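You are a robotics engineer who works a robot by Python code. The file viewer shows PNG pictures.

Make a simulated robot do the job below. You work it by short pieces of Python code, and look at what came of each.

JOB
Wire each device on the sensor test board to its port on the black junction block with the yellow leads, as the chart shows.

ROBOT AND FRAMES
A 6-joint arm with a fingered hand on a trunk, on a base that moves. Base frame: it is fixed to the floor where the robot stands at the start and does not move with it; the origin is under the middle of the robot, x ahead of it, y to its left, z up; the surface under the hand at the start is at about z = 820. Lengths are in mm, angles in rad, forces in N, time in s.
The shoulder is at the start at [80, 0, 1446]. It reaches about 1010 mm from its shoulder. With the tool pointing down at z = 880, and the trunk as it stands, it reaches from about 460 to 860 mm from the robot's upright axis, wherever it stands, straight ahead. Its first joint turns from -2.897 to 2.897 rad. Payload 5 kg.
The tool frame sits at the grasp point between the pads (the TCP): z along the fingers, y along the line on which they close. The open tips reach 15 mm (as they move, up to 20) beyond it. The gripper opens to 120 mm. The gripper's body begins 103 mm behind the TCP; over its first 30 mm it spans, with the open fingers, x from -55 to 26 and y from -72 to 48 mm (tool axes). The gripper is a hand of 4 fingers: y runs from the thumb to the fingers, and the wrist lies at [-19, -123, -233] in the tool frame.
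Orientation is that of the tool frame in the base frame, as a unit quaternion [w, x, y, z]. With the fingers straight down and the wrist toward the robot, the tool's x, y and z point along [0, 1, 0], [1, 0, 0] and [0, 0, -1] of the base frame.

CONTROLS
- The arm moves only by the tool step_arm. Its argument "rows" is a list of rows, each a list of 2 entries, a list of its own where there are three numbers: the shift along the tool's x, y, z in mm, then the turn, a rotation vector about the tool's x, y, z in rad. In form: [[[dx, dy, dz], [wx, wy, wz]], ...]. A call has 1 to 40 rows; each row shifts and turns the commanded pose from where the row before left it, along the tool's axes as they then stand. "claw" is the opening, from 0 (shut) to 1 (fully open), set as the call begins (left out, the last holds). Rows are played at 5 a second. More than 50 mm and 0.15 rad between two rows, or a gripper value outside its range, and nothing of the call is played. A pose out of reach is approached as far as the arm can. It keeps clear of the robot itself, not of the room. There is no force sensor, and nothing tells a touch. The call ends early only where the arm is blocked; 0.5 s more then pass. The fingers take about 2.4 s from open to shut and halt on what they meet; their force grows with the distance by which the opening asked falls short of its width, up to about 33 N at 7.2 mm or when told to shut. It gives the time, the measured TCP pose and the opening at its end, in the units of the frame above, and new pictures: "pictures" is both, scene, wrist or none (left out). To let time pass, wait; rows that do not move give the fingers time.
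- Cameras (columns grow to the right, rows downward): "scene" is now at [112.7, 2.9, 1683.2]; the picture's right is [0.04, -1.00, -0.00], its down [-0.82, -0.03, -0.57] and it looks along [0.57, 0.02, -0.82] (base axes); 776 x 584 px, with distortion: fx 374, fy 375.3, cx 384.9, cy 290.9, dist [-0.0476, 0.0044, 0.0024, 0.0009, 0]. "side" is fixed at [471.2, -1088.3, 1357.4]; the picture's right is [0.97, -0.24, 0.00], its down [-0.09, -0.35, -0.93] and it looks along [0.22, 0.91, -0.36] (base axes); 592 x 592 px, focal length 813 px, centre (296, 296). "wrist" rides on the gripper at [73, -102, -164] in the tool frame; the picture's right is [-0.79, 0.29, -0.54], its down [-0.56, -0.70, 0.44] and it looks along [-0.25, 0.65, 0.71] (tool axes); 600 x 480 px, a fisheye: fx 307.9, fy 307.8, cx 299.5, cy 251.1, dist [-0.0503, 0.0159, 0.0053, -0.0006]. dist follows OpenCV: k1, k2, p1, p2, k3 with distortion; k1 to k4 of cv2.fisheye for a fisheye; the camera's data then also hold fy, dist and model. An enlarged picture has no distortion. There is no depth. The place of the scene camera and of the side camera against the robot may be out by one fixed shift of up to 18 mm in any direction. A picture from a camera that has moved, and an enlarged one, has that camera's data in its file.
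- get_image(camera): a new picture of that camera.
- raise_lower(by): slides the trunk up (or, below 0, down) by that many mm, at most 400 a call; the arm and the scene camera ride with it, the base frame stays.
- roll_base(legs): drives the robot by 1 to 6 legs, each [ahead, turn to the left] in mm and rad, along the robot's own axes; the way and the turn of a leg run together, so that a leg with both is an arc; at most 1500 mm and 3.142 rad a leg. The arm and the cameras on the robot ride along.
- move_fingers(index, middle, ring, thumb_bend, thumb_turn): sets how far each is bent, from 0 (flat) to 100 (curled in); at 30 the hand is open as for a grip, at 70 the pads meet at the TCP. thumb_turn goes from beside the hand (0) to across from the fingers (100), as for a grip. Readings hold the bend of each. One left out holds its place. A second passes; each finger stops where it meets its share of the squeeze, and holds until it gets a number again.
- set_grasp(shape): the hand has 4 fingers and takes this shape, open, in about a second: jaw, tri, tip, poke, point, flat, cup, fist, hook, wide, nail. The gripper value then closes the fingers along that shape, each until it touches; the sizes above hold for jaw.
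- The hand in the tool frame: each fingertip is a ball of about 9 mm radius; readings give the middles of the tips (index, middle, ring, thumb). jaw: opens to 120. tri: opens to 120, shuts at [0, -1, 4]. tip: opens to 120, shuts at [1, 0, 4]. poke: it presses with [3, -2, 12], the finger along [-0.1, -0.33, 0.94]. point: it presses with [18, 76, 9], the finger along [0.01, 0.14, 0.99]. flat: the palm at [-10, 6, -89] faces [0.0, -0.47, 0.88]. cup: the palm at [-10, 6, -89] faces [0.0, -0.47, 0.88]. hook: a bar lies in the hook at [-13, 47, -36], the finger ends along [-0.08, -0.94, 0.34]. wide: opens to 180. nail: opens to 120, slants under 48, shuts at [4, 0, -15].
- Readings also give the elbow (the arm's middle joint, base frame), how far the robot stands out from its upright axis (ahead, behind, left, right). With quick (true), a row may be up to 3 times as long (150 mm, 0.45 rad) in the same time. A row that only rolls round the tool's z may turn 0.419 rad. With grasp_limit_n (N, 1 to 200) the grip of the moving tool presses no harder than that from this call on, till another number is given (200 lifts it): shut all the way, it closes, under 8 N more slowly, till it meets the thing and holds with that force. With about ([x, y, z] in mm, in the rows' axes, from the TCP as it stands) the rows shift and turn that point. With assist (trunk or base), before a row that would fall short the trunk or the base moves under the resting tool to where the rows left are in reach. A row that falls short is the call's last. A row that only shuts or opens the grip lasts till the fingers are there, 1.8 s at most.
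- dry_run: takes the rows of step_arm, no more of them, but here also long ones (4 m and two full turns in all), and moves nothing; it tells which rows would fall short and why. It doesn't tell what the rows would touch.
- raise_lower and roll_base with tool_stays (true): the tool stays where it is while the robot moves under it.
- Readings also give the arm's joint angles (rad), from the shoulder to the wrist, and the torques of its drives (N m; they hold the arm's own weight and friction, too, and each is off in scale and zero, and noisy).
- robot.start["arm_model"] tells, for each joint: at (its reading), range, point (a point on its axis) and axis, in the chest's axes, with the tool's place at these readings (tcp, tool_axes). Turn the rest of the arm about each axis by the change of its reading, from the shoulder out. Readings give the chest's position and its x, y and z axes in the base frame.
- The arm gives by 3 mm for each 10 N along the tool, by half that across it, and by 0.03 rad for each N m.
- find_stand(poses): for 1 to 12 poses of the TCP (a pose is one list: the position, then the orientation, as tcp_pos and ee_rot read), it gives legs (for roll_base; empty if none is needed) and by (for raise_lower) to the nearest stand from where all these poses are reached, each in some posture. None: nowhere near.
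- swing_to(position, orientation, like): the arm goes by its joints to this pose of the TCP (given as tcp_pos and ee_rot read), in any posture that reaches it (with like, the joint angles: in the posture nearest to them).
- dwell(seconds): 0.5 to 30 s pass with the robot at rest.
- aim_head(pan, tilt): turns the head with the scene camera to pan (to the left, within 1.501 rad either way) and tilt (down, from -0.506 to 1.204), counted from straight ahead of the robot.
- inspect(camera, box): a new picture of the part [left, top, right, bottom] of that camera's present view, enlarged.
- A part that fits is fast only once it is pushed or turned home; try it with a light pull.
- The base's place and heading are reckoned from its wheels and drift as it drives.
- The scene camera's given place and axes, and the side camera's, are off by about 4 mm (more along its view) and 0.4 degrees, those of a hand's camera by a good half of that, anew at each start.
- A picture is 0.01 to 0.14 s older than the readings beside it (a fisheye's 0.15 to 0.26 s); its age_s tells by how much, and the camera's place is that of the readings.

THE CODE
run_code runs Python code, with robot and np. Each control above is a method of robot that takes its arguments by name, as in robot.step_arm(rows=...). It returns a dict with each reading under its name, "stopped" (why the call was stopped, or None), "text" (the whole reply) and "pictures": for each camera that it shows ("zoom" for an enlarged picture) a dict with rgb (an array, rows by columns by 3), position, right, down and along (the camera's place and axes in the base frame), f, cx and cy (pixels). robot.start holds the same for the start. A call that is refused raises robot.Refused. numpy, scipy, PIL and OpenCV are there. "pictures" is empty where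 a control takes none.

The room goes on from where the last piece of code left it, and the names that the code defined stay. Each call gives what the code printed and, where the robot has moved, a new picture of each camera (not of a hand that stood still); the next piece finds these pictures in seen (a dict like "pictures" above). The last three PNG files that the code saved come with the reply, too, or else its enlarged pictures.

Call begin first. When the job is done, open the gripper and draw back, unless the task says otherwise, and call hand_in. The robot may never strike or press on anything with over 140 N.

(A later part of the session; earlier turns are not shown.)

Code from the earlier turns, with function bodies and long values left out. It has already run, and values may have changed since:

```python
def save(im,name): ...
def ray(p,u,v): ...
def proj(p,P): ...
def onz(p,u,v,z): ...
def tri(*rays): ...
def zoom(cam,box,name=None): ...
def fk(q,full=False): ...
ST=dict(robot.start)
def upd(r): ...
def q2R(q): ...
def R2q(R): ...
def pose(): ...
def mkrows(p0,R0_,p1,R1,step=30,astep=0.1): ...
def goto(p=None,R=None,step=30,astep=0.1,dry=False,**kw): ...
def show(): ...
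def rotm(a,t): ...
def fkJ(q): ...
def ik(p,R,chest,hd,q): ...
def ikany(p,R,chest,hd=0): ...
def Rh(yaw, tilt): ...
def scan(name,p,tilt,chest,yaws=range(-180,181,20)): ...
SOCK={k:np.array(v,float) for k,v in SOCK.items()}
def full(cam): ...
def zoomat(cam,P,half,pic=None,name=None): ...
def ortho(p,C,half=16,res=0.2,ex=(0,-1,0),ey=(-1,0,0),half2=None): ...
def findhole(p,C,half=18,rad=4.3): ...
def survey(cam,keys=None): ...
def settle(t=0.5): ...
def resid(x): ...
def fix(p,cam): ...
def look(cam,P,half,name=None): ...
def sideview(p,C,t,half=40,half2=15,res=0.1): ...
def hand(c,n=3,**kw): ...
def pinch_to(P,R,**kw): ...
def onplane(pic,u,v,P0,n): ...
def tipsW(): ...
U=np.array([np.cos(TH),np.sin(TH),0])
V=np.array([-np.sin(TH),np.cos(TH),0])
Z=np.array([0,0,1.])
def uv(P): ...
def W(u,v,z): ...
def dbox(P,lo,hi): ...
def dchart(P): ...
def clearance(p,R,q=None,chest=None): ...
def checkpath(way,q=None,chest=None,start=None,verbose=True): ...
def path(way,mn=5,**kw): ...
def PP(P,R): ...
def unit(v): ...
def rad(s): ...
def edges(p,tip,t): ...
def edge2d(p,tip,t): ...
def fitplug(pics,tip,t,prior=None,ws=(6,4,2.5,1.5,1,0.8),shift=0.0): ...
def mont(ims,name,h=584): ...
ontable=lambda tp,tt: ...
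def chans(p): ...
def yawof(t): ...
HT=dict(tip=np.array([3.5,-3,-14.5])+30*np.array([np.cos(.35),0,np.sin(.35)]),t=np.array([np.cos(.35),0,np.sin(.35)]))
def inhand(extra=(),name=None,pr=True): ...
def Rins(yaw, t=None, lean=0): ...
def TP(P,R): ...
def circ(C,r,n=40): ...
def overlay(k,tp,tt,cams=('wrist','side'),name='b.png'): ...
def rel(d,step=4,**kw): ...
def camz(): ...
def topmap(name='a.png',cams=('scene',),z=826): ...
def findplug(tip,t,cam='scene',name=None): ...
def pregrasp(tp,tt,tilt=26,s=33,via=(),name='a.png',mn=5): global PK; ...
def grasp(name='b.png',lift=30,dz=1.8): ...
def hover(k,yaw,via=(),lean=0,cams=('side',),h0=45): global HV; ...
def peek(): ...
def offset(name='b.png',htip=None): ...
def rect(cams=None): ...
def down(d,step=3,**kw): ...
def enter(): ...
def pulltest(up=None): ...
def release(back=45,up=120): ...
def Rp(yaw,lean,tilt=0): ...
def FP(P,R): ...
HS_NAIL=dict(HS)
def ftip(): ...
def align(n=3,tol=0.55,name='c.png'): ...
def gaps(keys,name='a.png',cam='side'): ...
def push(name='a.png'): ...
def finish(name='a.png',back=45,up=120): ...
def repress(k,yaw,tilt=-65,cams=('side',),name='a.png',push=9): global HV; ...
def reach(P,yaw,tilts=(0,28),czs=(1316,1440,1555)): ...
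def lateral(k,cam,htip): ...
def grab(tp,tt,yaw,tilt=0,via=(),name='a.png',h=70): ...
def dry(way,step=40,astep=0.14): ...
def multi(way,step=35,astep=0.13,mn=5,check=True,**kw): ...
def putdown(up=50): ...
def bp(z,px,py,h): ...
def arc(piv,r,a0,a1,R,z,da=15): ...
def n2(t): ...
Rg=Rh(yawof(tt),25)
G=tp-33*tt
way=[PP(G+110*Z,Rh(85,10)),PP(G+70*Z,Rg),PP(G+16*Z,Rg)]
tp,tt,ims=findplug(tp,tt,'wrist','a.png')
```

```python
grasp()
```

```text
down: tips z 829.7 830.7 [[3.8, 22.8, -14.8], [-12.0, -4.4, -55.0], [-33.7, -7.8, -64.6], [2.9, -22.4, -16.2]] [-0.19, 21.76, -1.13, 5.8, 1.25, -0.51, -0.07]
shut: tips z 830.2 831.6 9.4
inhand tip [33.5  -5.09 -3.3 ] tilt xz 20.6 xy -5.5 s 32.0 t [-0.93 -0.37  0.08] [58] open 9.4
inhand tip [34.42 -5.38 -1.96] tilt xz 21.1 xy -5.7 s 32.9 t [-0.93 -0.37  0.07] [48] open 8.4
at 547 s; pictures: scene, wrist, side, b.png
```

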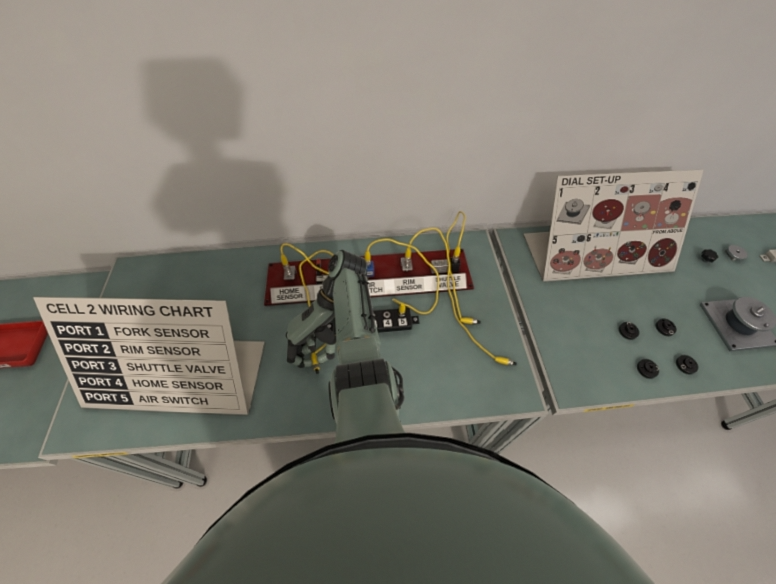

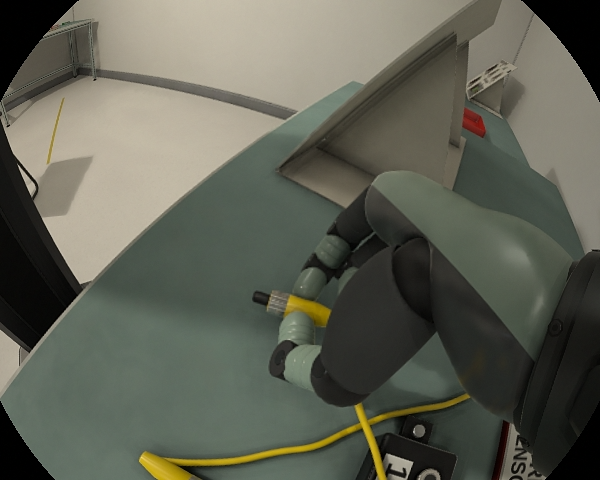

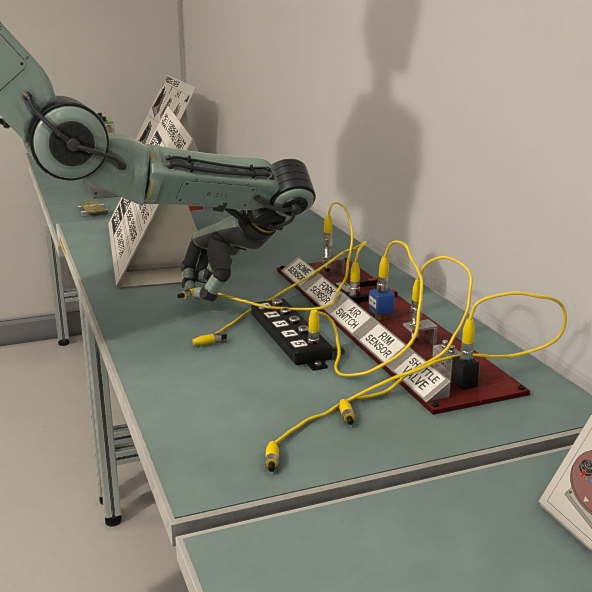

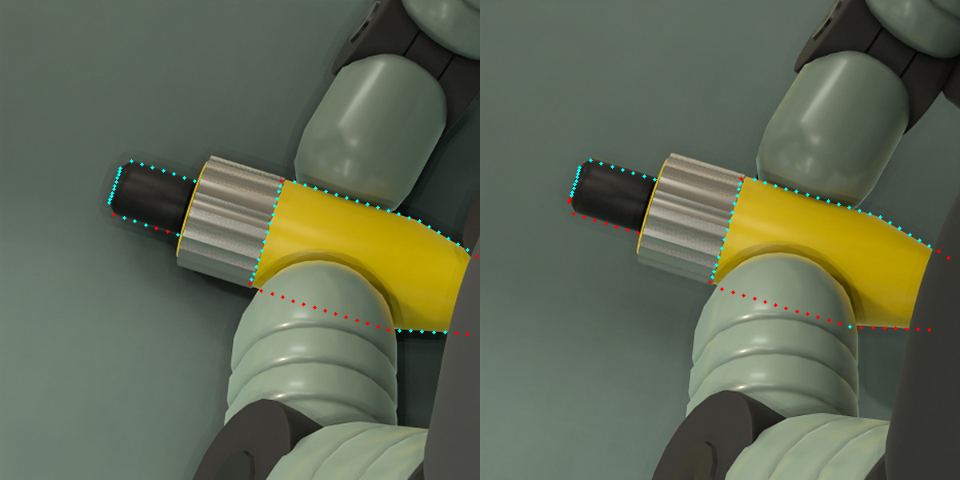

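```python
Ri=Rins(50,lean=-1.5); S=SOCK['4']
way=[PP(W(670,90,930),Rh(85,5)),TP(W(770,-10,1045),Ri)]
print(dry(way)); multi(way)
upd(robot.raise_lower(by=1345-ST['chest position'][2])); settle()
tp,tt,ims=inhand(extra=('side',),name='a.png'); print(uv(tp),ST['chest position'])
look('side',W(800,0,900),150,'b.png');
```

```text
every row is in reach

clear [('knuck', 'table', 46), ('knuck', 'block', 57), ('palm', 'block', 73), ('knuck', 'chart', 80)] q [-0.35 -0.07  0.    2.02 -0.56 -0.68 -0.75]
inhand tip [32.21 -5.12  0.01] tilt xz 23.9 xy -3.4 s 31.2 t [ 0.08 -0.02 -1.  ] [38, 42] open 6.5
[771.54 -11.99 910.98] [130.1, 1.5, 1345.9]
at 553 s; pictures: scene, wrist, side, a.png, b.png
```

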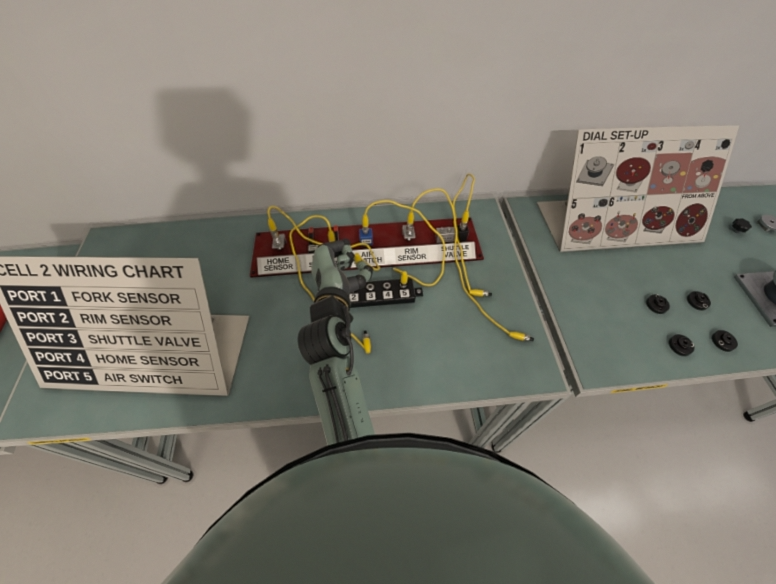

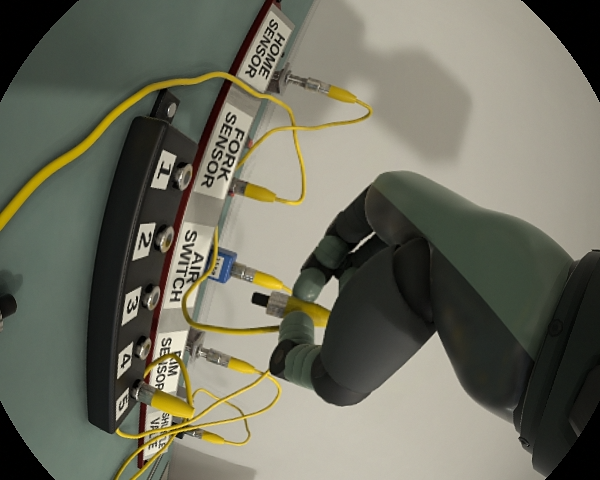

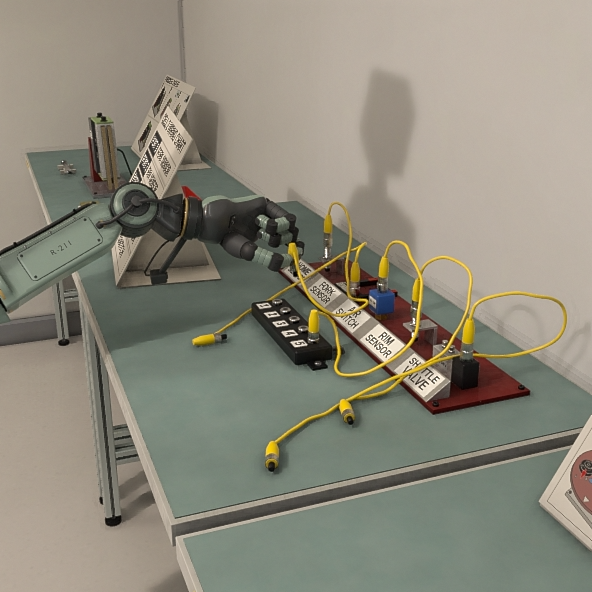

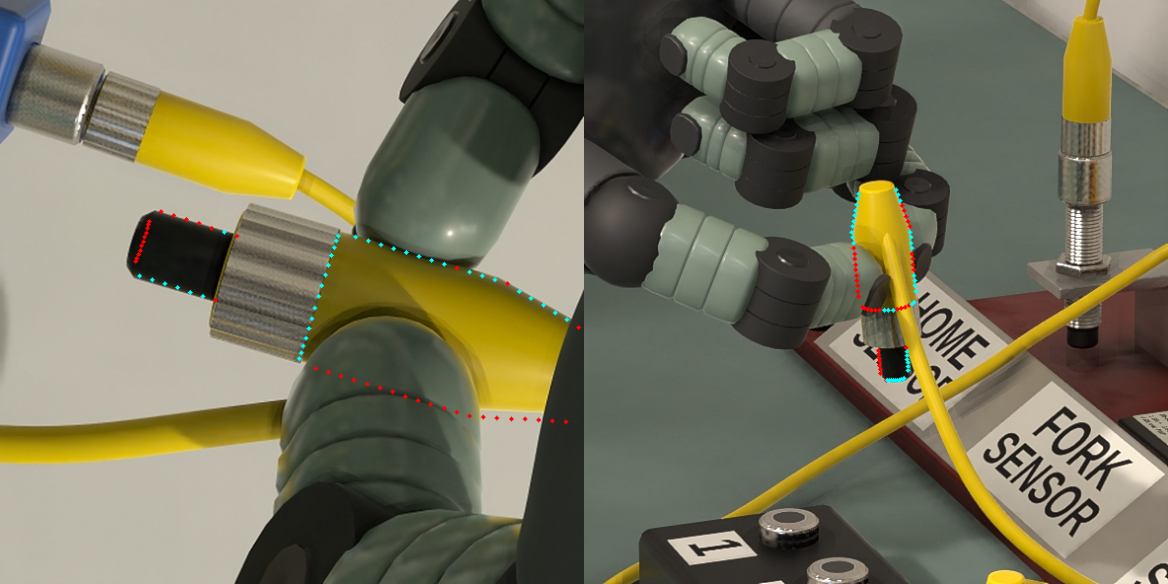

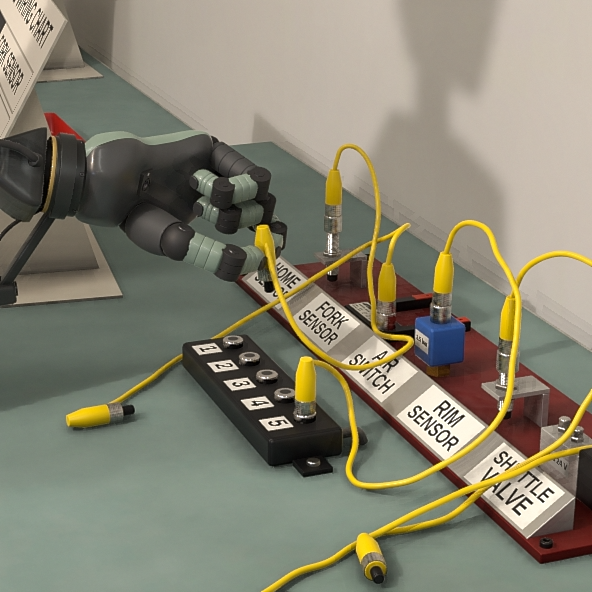

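```python
Ri=Rins(48,lean=-1.5)
hover('4',48,via=[TP(S+12*U+50*Z,Ri)],h0=25)
offset('c.png',htip=3.5)
```

```text
clear [('knuck', 's5', 19), ('cam', 'table', 40), ('knuck', 'block', 40), ('knuck', 's4', 44)] q [-0.18 -0.11  0.    1.96 -0.37 -0.59 -0.91]
inhand tip [32.08 -6.8   0.47] tilt xz 24.7 xy -5.4 s 31.5 t [ 0.01 -0.05 -1.  ] [38, 43] open 6.1
off [ 0.02 -2.41 12.76]
clear [('knuck', 's5', 17), ('knuck', 'block', 30), ('cam', 'table', 34), ('knuck', 's4', 36)] q [-0.16 -0.11  0.    1.94 -0.32 -0.57 -0.91]
inhand tip [30.76 -7.28  0.88] tilt xz 24.8 xy -5.4 s 30.6 t [-0. -0. -1.] [43, 51] open 6.1
off [-0.73 -0.89  4.01] cam [571.4   -9.03 876.13] [-0.1, 11.31, -0.6, 9.97, -0.11, 1.84, 0.11]
lateral [0.2  1.35] offset [ 1.25 -0.45] h 3.5
at 556 s; pictures: scene, wrist, side, a.png, b.png, c.png
```

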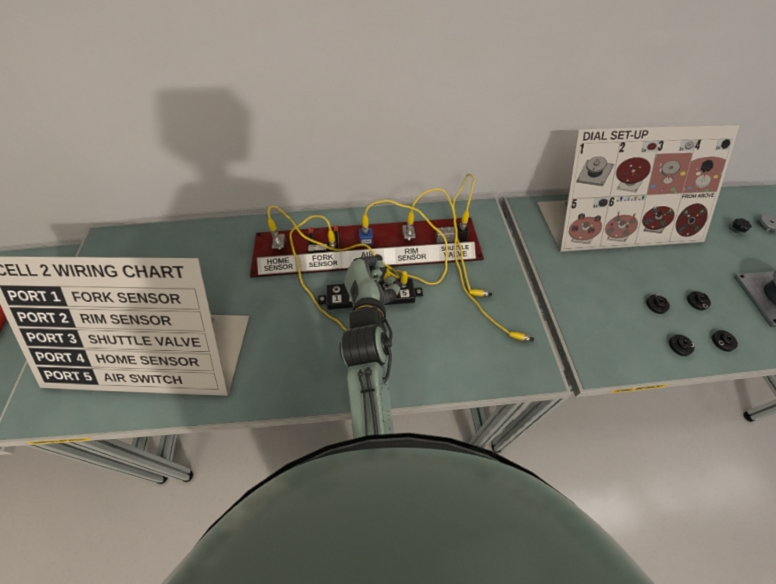

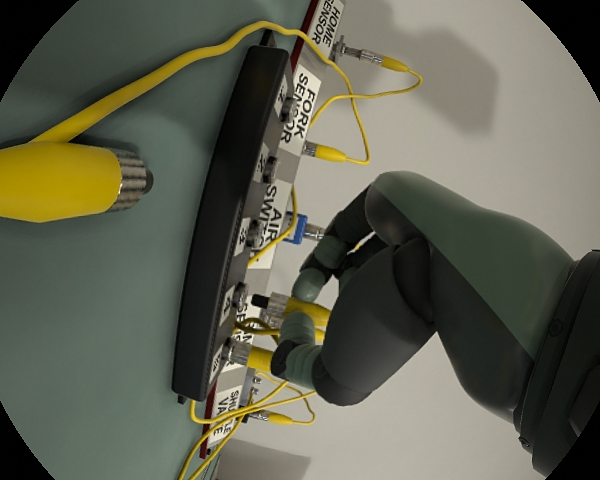

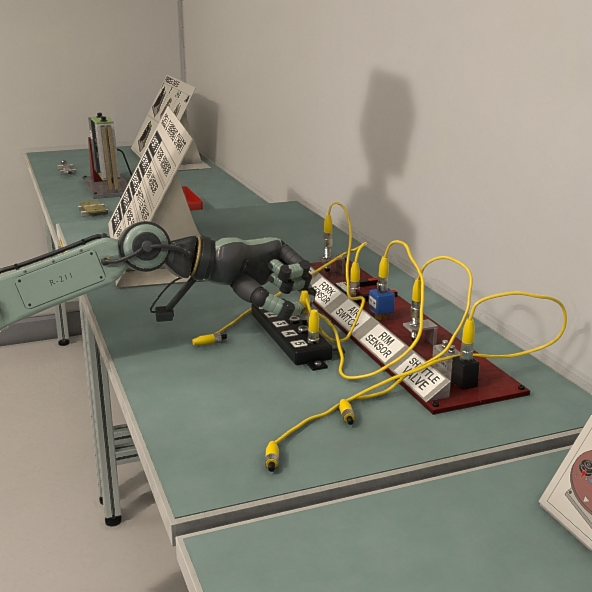

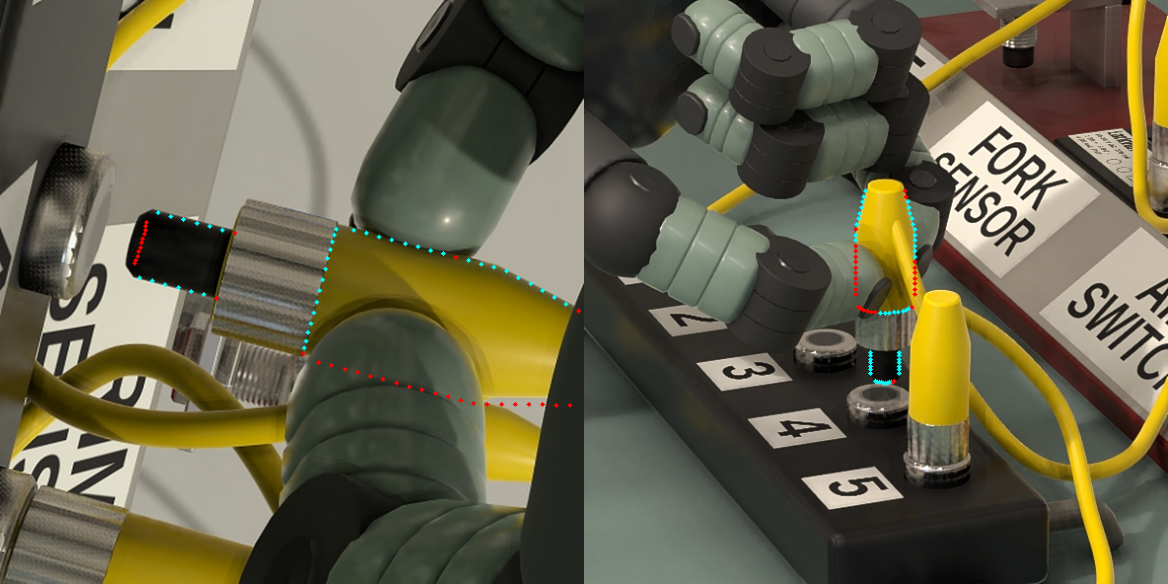

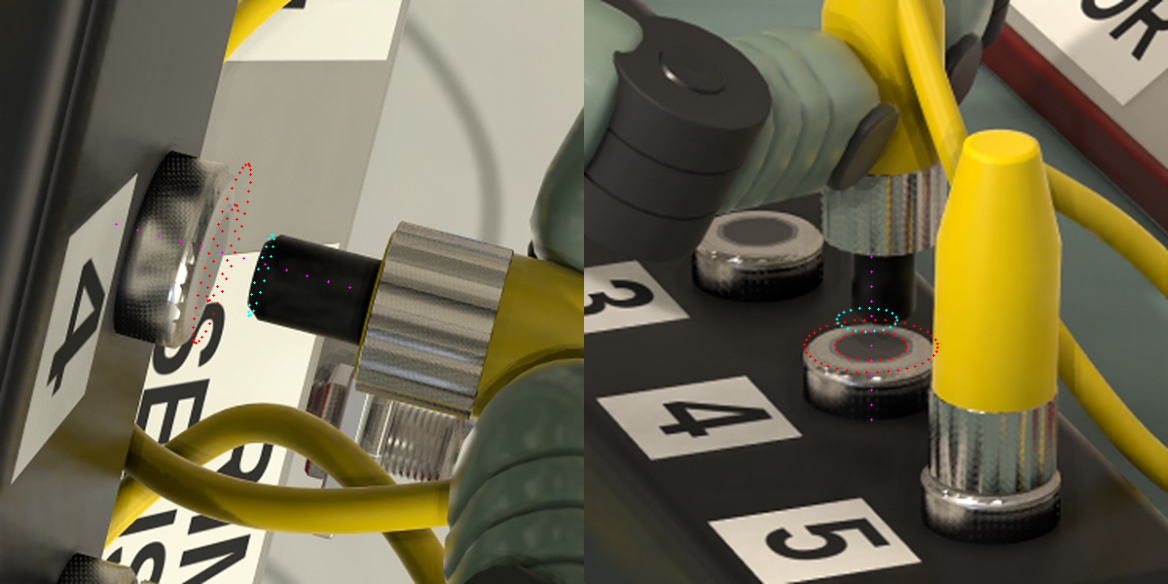

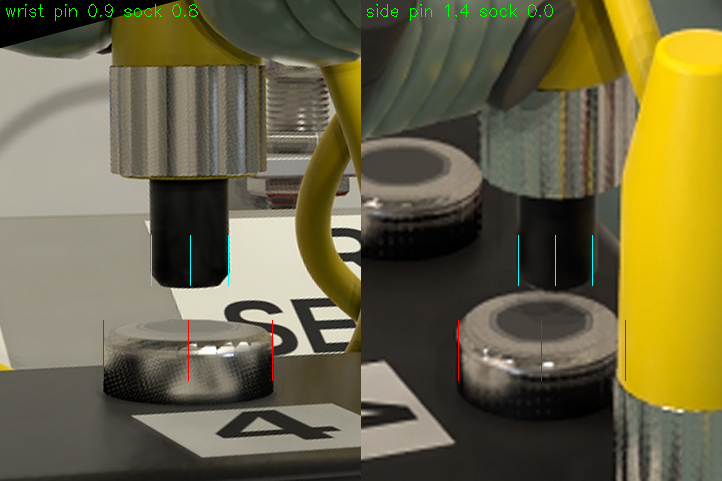

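```python
HV['h']=4.2; print(align())
```

```text
lateral [-0.55 -0.4 ] offset [-0.25  0.6 ] h 4.2
lateral [0.45 0.05] offset [-0.06 -0.44] h 4.2
True
at 558 s; pictures: scene, wrist, side, c.png
```

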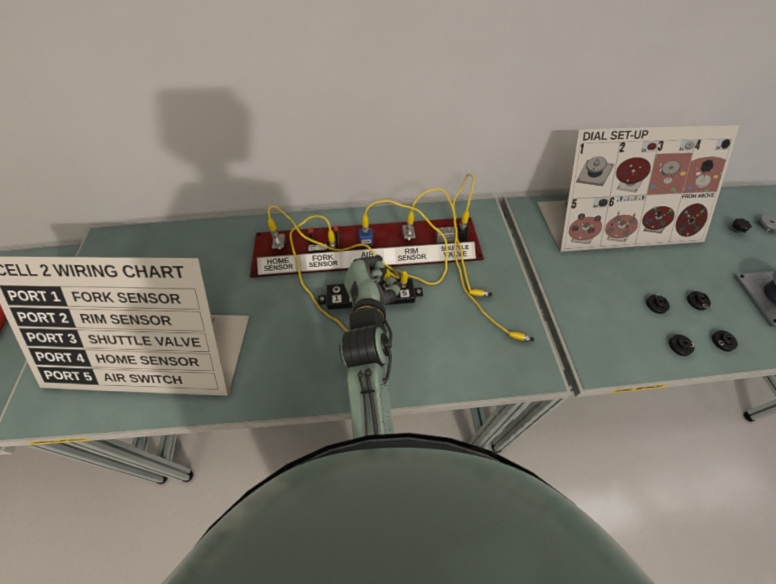

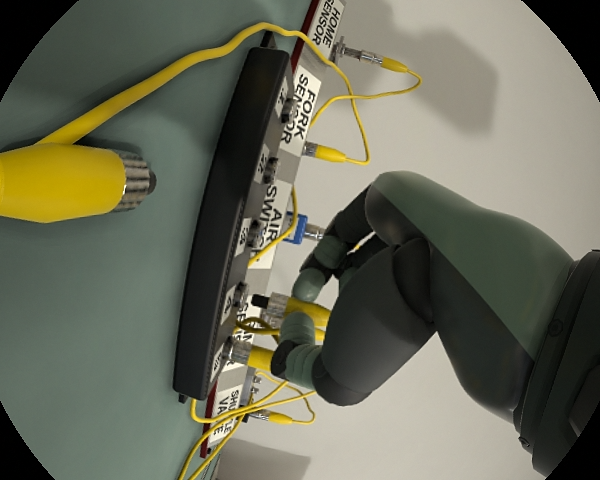

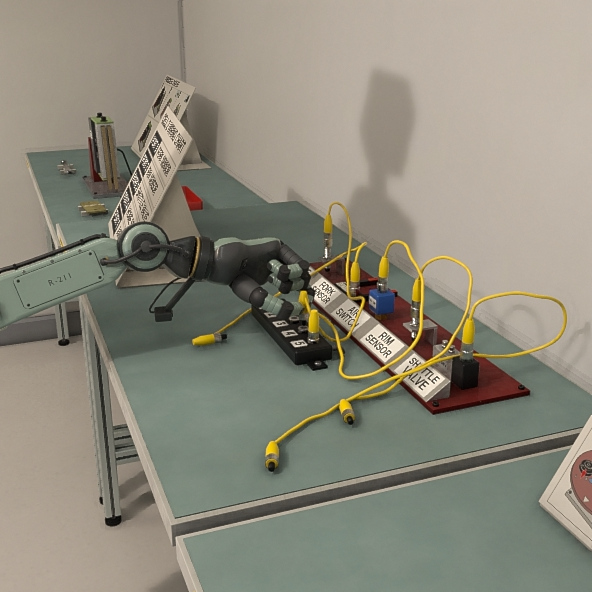

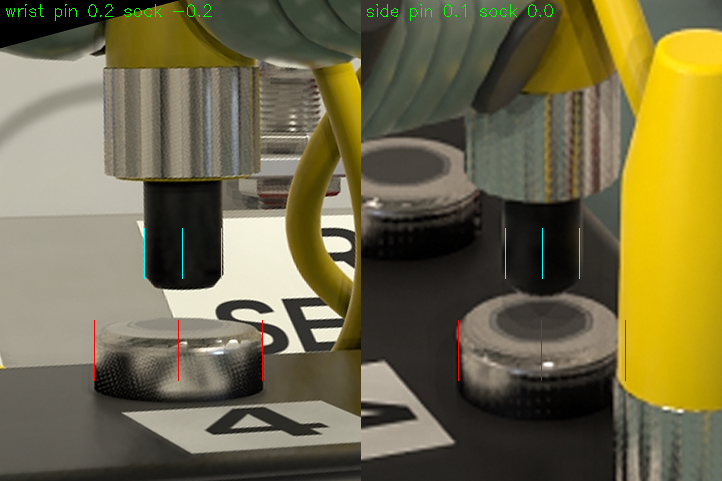

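```python
push()
```

```text
tq0 11.38 10.05
cmd 9 moved [-0.2  1.1 -6.7] tq 9.92 8.62 camz 868
cmd 15 moved [ -1.    2.2 -10.3] tq 6.71 5.7 camz 864
cmd 20 moved [ -0.6   0.1 -13.5] tq 4.32 2.23 camz 860
cmd 23 moved [ -1.4   0.1 -15.9] tq 4.37 2.8 camz 857
at 563 s; pictures: scene, wrist, side, a.png
```

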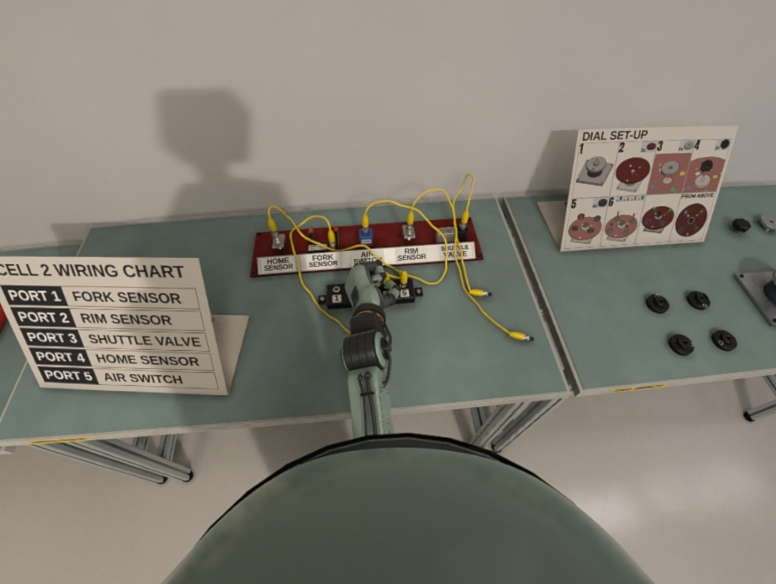

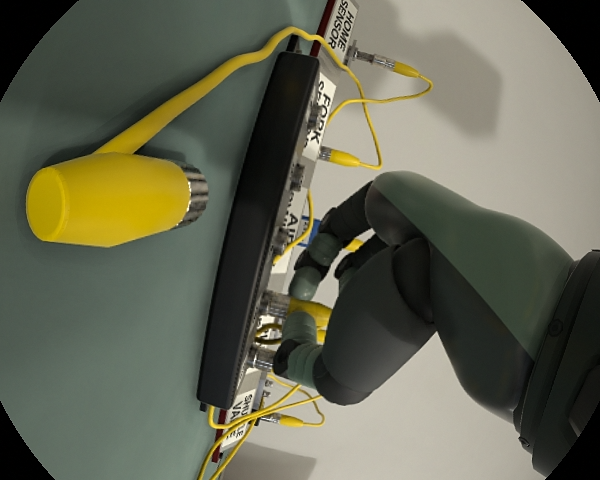

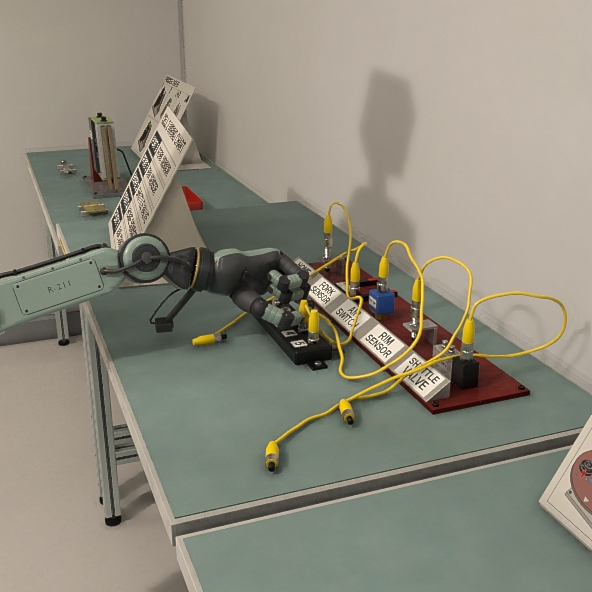

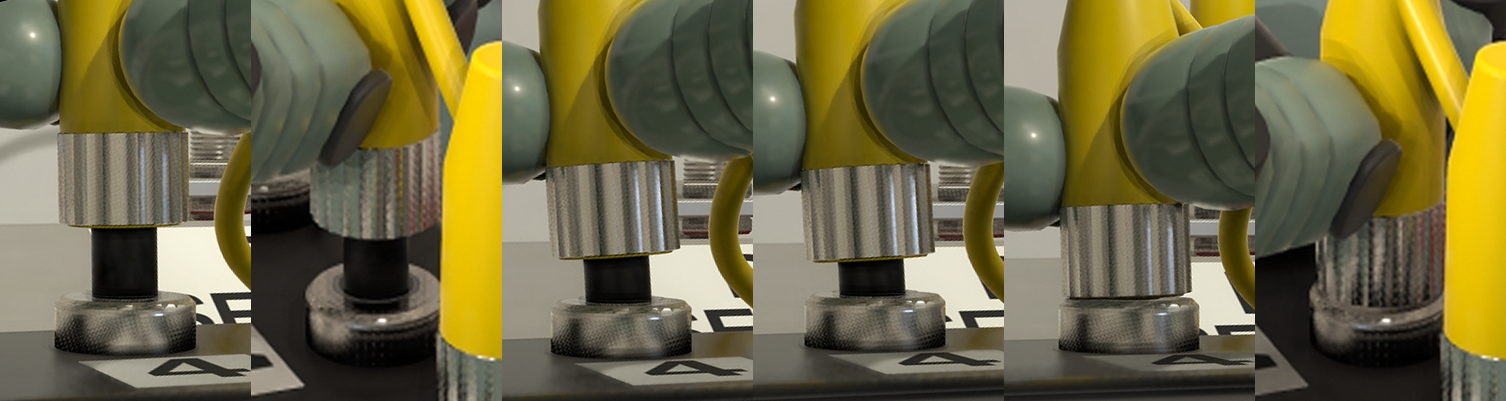

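```python
d=SOCK['4']-camz(); d[2]=0; r=np.cross(unit(d),Z)
rel(1.0*r); settle()
finish(up=130); gaps(['4','5'],'b.png')
```

```text
cmd 25 moved [ -0.9   0.3 -16.9] tq 2.45 0.47 camz 856
cmd 14 moved [ -2.1  -0.7 -15.1] tq 11.66 10.65 camz 860
cmd 22 moved [ -0.5  -0.3 -14.9] tq 5.68 3.33 camz 859
clear [('knuck', 's4', 50), ('knuck', 's2', 58), ('knuck', 's3', 60), ('cam', 'table', 61)] q [-0.35 -0.09  0.    2.35 -0.41 -1.02 -0.9 ]
4 depth 11.0 [39]; 5 depth 10.9 [40];
at 574 s; pictures: scene, wrist, side, a.png, b.png
```

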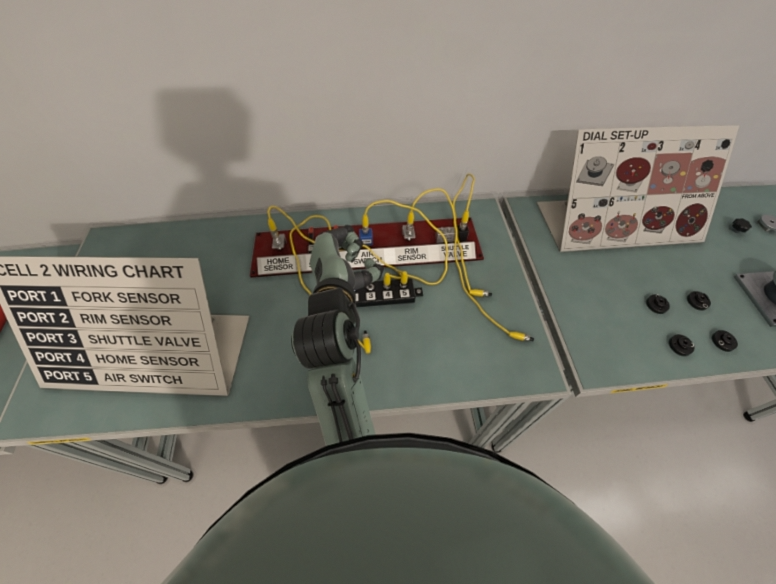

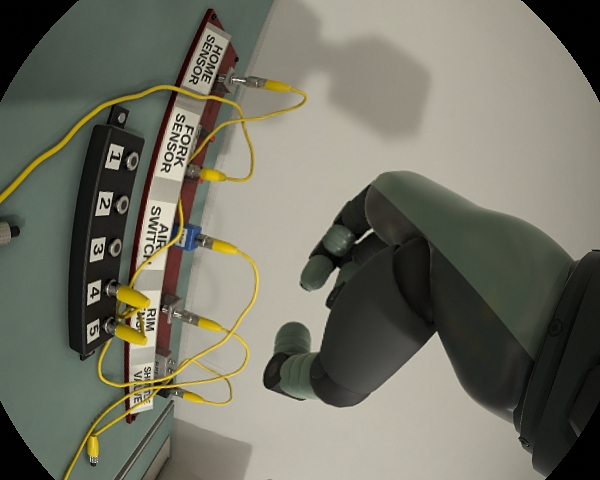

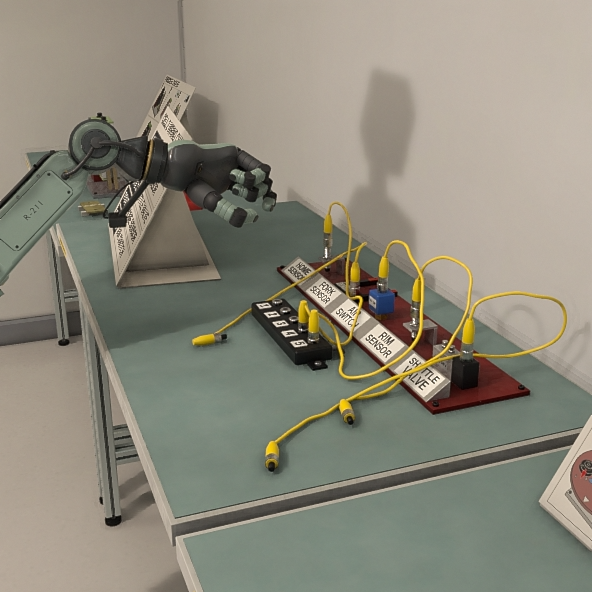

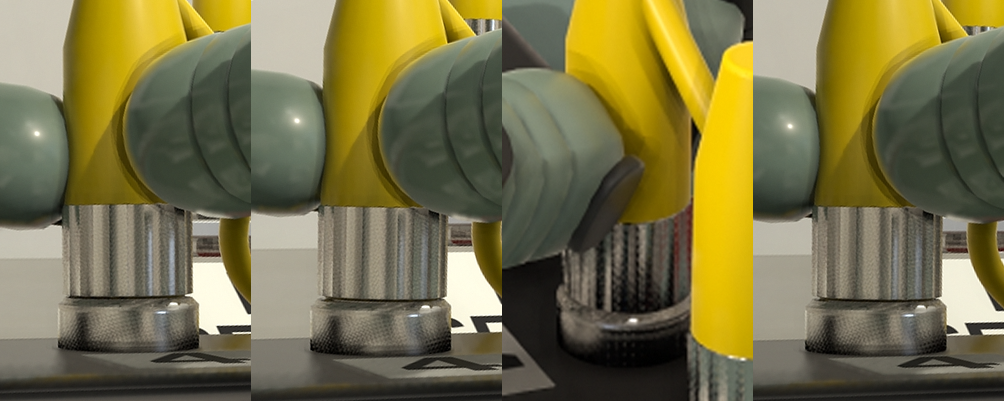

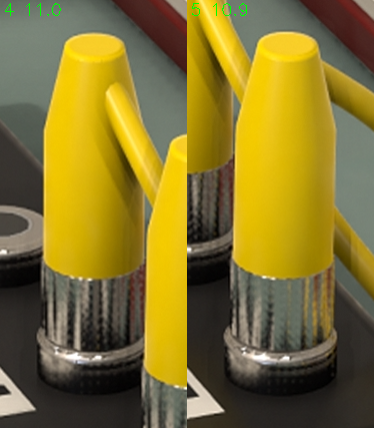

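```python
topmap('a.png')
z1=look('scene',W(790,-270,860),150); z2=look('side',W(820,-250,870),120); mont([z1['rgb'],z2['rgb']],'b.png',800)
tpB,ttB,_=findplug(W(730,-326,827.5),-V,'scene'); tpB,ttB,i1=findplug(tpB,ttB,'side')
tpA,ttA,_=findplug(W(603,-389,827.5),unit(-V-0.3*U),'scene'); tpA,ttA,i2=findplug(tpA,ttA,'side'); mont(i1+i2,'c.png',400)
```

```text
plug scene tip uv [ 728.28 -324.02  827.8 ] yaw -186.7 [76]
plug side tip uv [ 728.3 -323.2  827.8] yaw -186.5 [58]
plug scene tip uv [ 601.57 -387.38  827.8 ] yaw -193.9 [76]
plug side tip uv [ 601.29 -385.59  827.79] yaw -193.8 [65]
at 574 s; pictures: a.png, b.png, c.png
```

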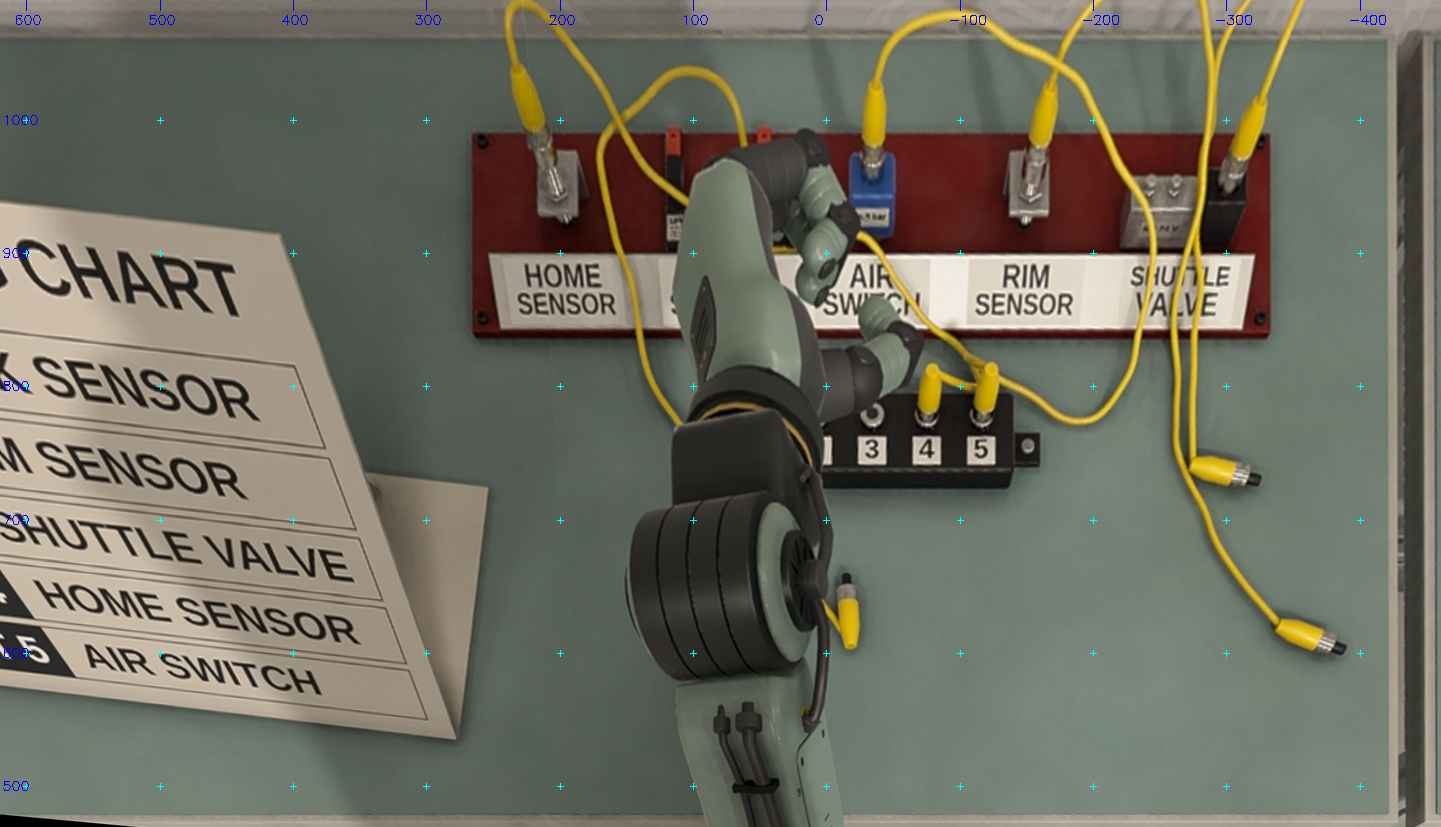

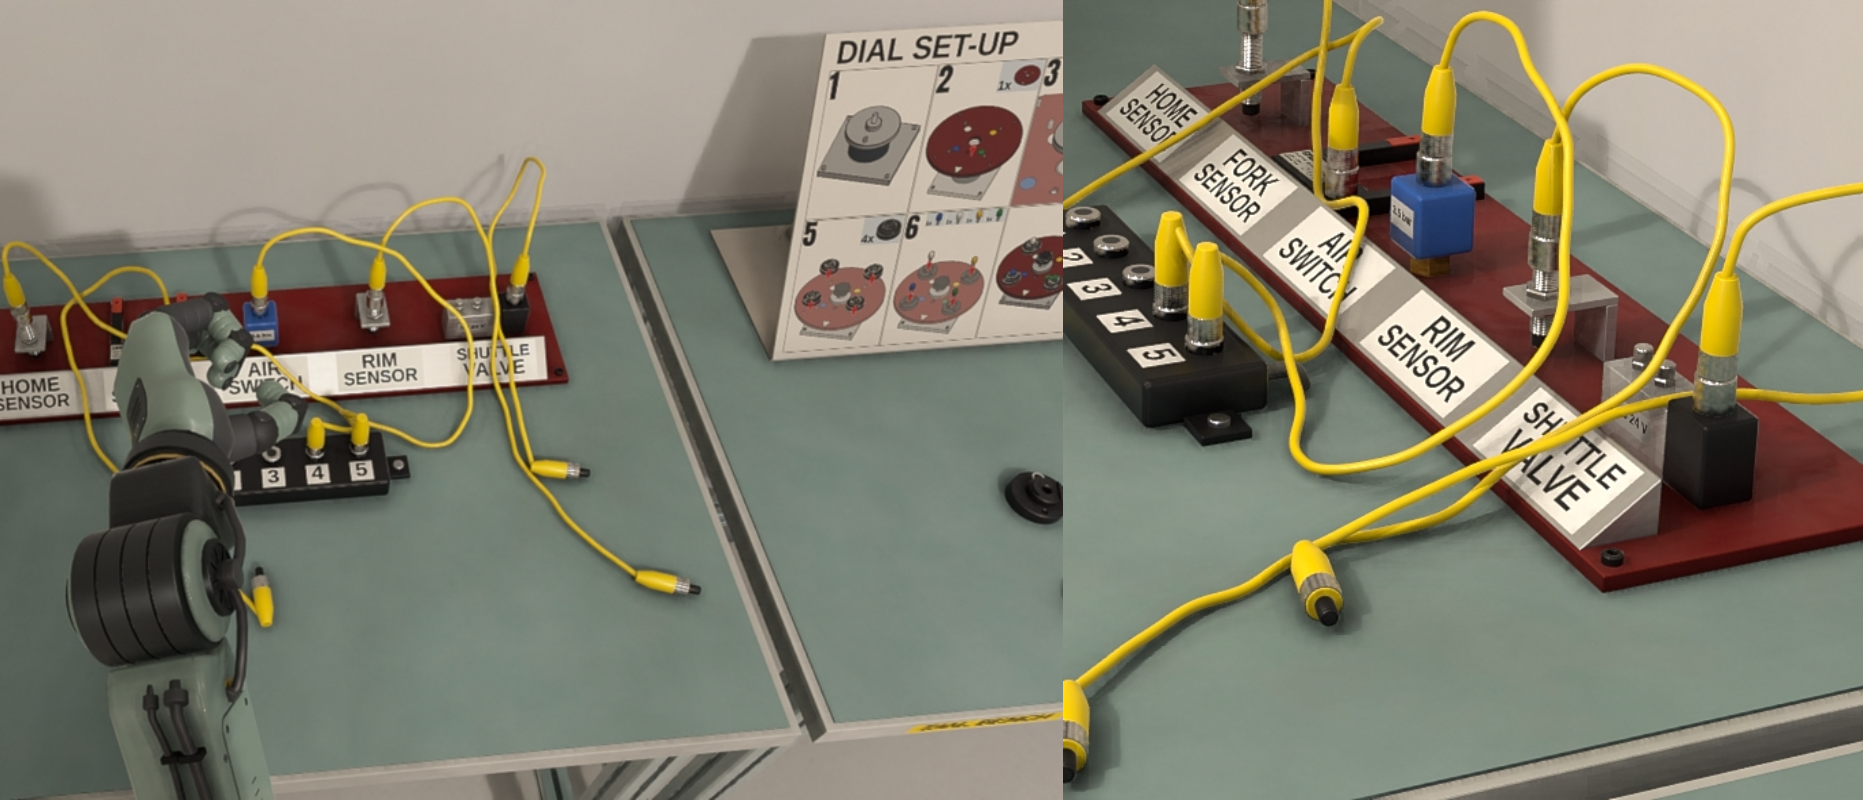

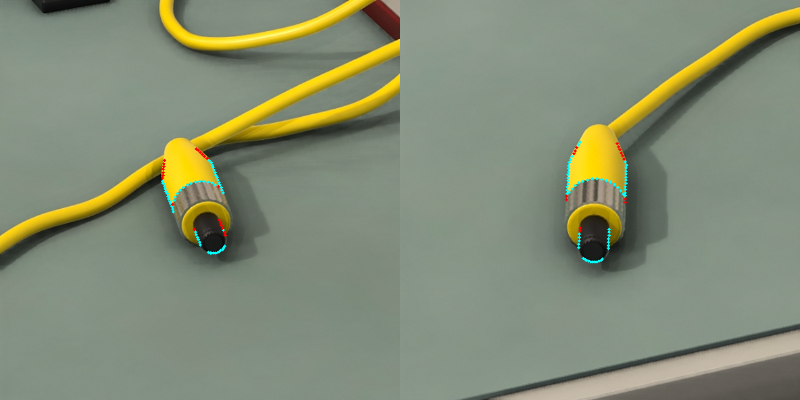

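```python
HS=HS_NAIL
G=tpB-30*ttB; y0=yawof(ttB)+180; print(y0)
for cz in (1400,1440,1480,1520):
    way=[PP(G+70*Z,Rh(y0,0)),PP(G+2*Z,Rh(y0,0)),PP(G+30*Z,Rh(y0,0)),PP(W(690,-250,860),Rh(-60,0)),PP(W(660,-205,860),Rh(-110,0)),PP(W(660,-205,831),Rh(-110,0)),PP(W(660,-205,900),Rh(-110,0))]
    st=PP(G+120*Z,Rh(y0,0)); q,_=ik(*st,np.array([131,0,cz]),0,[0.3,0.2,0,1.8,0.0,-1.5,0.3])
    print(cz,end=' '); checkpath(way,q=q,chest=[131,0,cz],start=st)
for yw in (30,50,70,90): reach(W(660,-205,828),yw,tilts=(26,),czs=(1400,1440,1480,1520))
for yw in (-90,-110,-130,-150): reach(W(660,-205,828),yw,tilts=(0,),czs=(1400,1440,1480,1520))
```

```text
-6.453843830569781
1400 IK FAIL toward [ 676.99 -120.65  884.  ] 0.6666666666666666 [-0.01  0.28  0.    1.55 -0.67 -1.99  1.69]
1440 clear [('knuck', 'table', 2), ('palm', 'block', 39), ('palm', 'table', 39), ('knuck', 'block', 40)] q [-0.01  0.29  0.    1.56 -0.67 -2.    1.68]
1480 clear [('knuck', 'table', 2), ('palm', 'block', 39), ('palm', 'table', 39), ('knuck', 'block', 40)] q [-0.01  0.28  0.    1.46 -0.64 -1.91  1.76]
1520 clear [('knuck', 'table', 2), ('palm', 'block', 39), ('palm', 'table', 39), ('knuck', 'block', 40)] q [-0.01  0.28  0.    1.34 -0.62 -1.82  1.83]
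yaw 30 tilt 26: | 1400 [ 0.8 -1.7 -0.9] | 1440 [ 0.8 -1.6 -1. ] | 1480 [ 0.8 -1.5 -1.1] | 1520 [ 0.8 -1.4 -1.2]
yaw 50 tilt 26: | 1400 [ 0.7 -1.8 -1.2] | 1440 [ 0.7 -1.7 -1.3] | 1480 [ 0.7 -1.6 -1.4] | 1520 
yaw 70 tilt 26: | 1400 [ 0.6 -1.9 -1.5] | 1440 [ 0.6 -1.8 -1.6] | 1480  | 1520 
yaw 90 tilt 26: | 1400 [ 0.5 -1.9 -1.8] | 1440  | 1480  | 1520 
yaw -90 tilt 0: | 1400 [-0.7 -1.8  1.4] | 1440 [-0.6 -1.7  1.5] | 1480 [-0.6 -1.6  1.6] | 1520 [-0.6 -1.5  1.7]
yaw -110 tilt 0: | 1400 [-0.6 -1.9  1.7] | 1440 [-0.6 -1.8  1.8] | 1480 [-0.6 -1.7  1.9] | 1520 [-0.6 -1.6  2. ]
yaw -130 tilt 0: | 1400  | 1440 [-0.5 -2.   2.1] | 1480 [-0.5 -1.9  2.2] | 1520 [-0.5 -1.7  2.3]
yaw -150 tilt 0: | 1400  | 1440  | 1480 [-0.4 -1.9  2.5] | 1520 [-0.3 -1.7  2.6]
at 574 s; pictures: none, as the robot has not moved
```

```python
upd(robot.raise_lower(by=1500-ST['chest position'][2])); print(uv(pose()[0]))
def grab(tp,tt,yaw,tilt=0,via=(),name='a.png',h=70,s=30,dz=1.8):
    Rg=Rh(yaw,tilt); G=tp-s*tt
    way=list(via)+[PP(G+h*Z,Rg),PP(G+20*Z,Rg)]; d=dry(way)
    if 'every row' not in d: raise RuntimeError(d)
    multi(way,claw=0.22); settle()
    tp,tt,ims=findplug(tp,tt,'wrist'); G=tp-s*tt+2*Rg[:,1]
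    pinch_to(G+7*Z,Rg,step=5); settle(); pinch_to(G+dz*Z,Rg,step=3); settle()
    ims.append(look('wrist',G,60)['rgb'])
    hand(0.0,n=3,grasp_limit_n=6); a,b=tipsW(); print('tips z %.1f %.1f'%(a[2],b[2]),ST['opening'])
    rel([0,0,24],step=8,claw=0.0,grasp_limit_n=14); print(ST['opening'])
    mont(ims+[look('wrist',tipsW()[0],60)['rgb']],name,450)
    if ST['opening']<3: raise RuntimeError('missed')
grab(tpB,ttB,y0,via=[PP(W(720,-200,1100),Rh(10,-10))],h=110)
```

```text
[ 724.81  -29.51 1174.9 ]
clear [('knuck', 'table', 20), ('palm', 'table', 57), ('knuck', 'board', 58), ('knuck', 'wedge', 69)] q [ 0.45  0.26  0.    1.27  0.25 -0.93 -0.43]
plug wrist tip uv [ 728.54 -323.    827.78] yaw -187.0 [43]
tips z 830.1 831.1 7.6
5.5
at 587 s; pictures: scene, wrist, side, a.png
```

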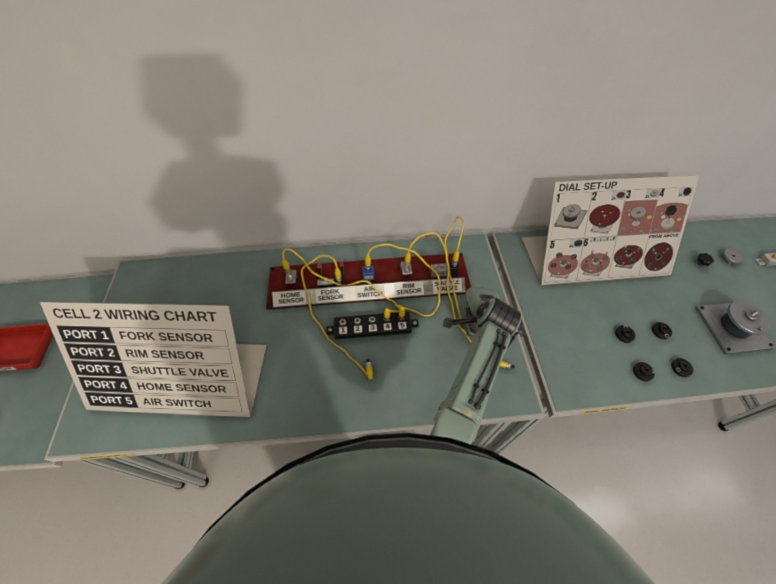

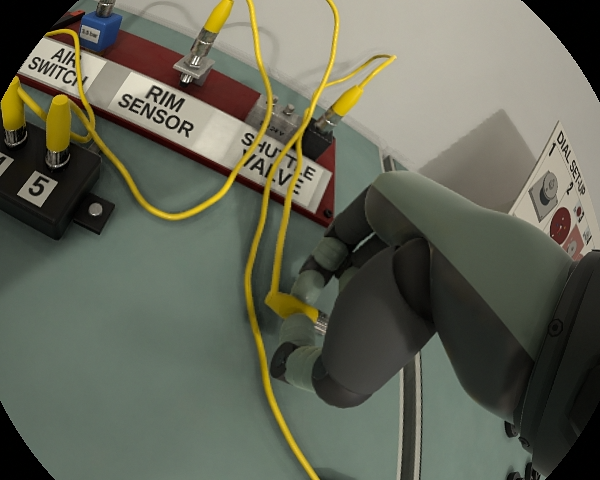

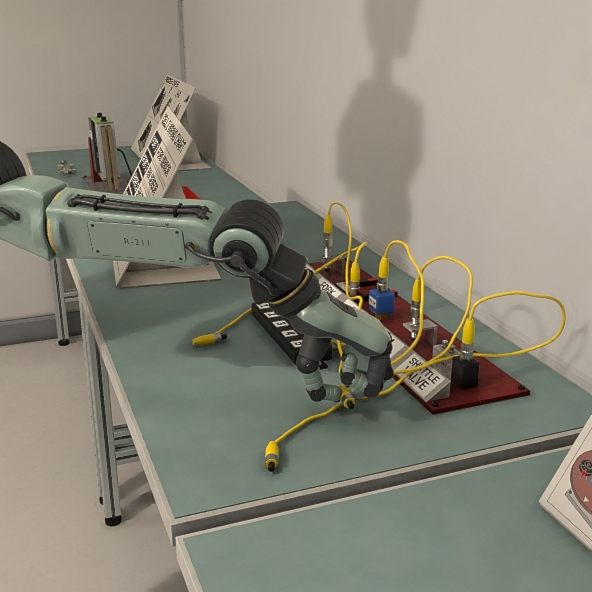

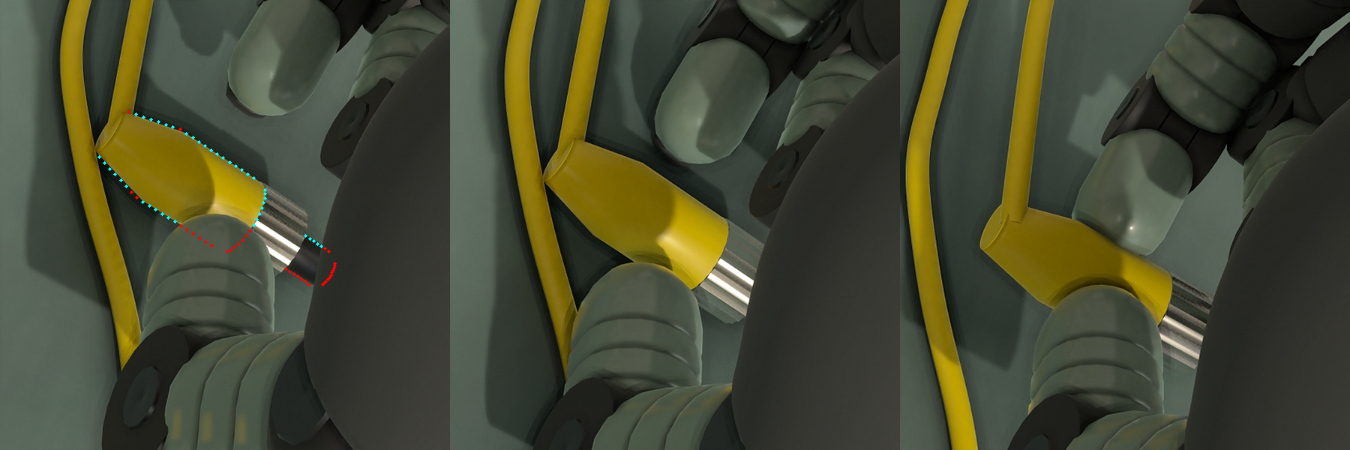

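```python
way=[PP(W(690,-250,852),Rh(-60,0)),PP(W(665,-200,850),Rh(-122,0))]
print(dry(way)); multi(way,astep=0.14); print(ST['opening'])
ims=[look('wrist',tipsW()[0],60)['rgb']]
putdown(60); settle(); ims.append(look('wrist',W(665,-200,828),80)['rgb']); mont(ims,'a.png',500)
z1=look('side',W(820,-250,870),130,'b.png')
```

```text
every row is in reach

clear [('knuck', 'table', 22), ('knuck', 'block', 30), ('palm', 'block', 44), ('palm', 's5', 54)] q [-0.01  0.37  0.    1.12 -0.55 -1.82  2.08]
5.4
at 596 s; pictures: scene, wrist, side, a.png, b.png
```

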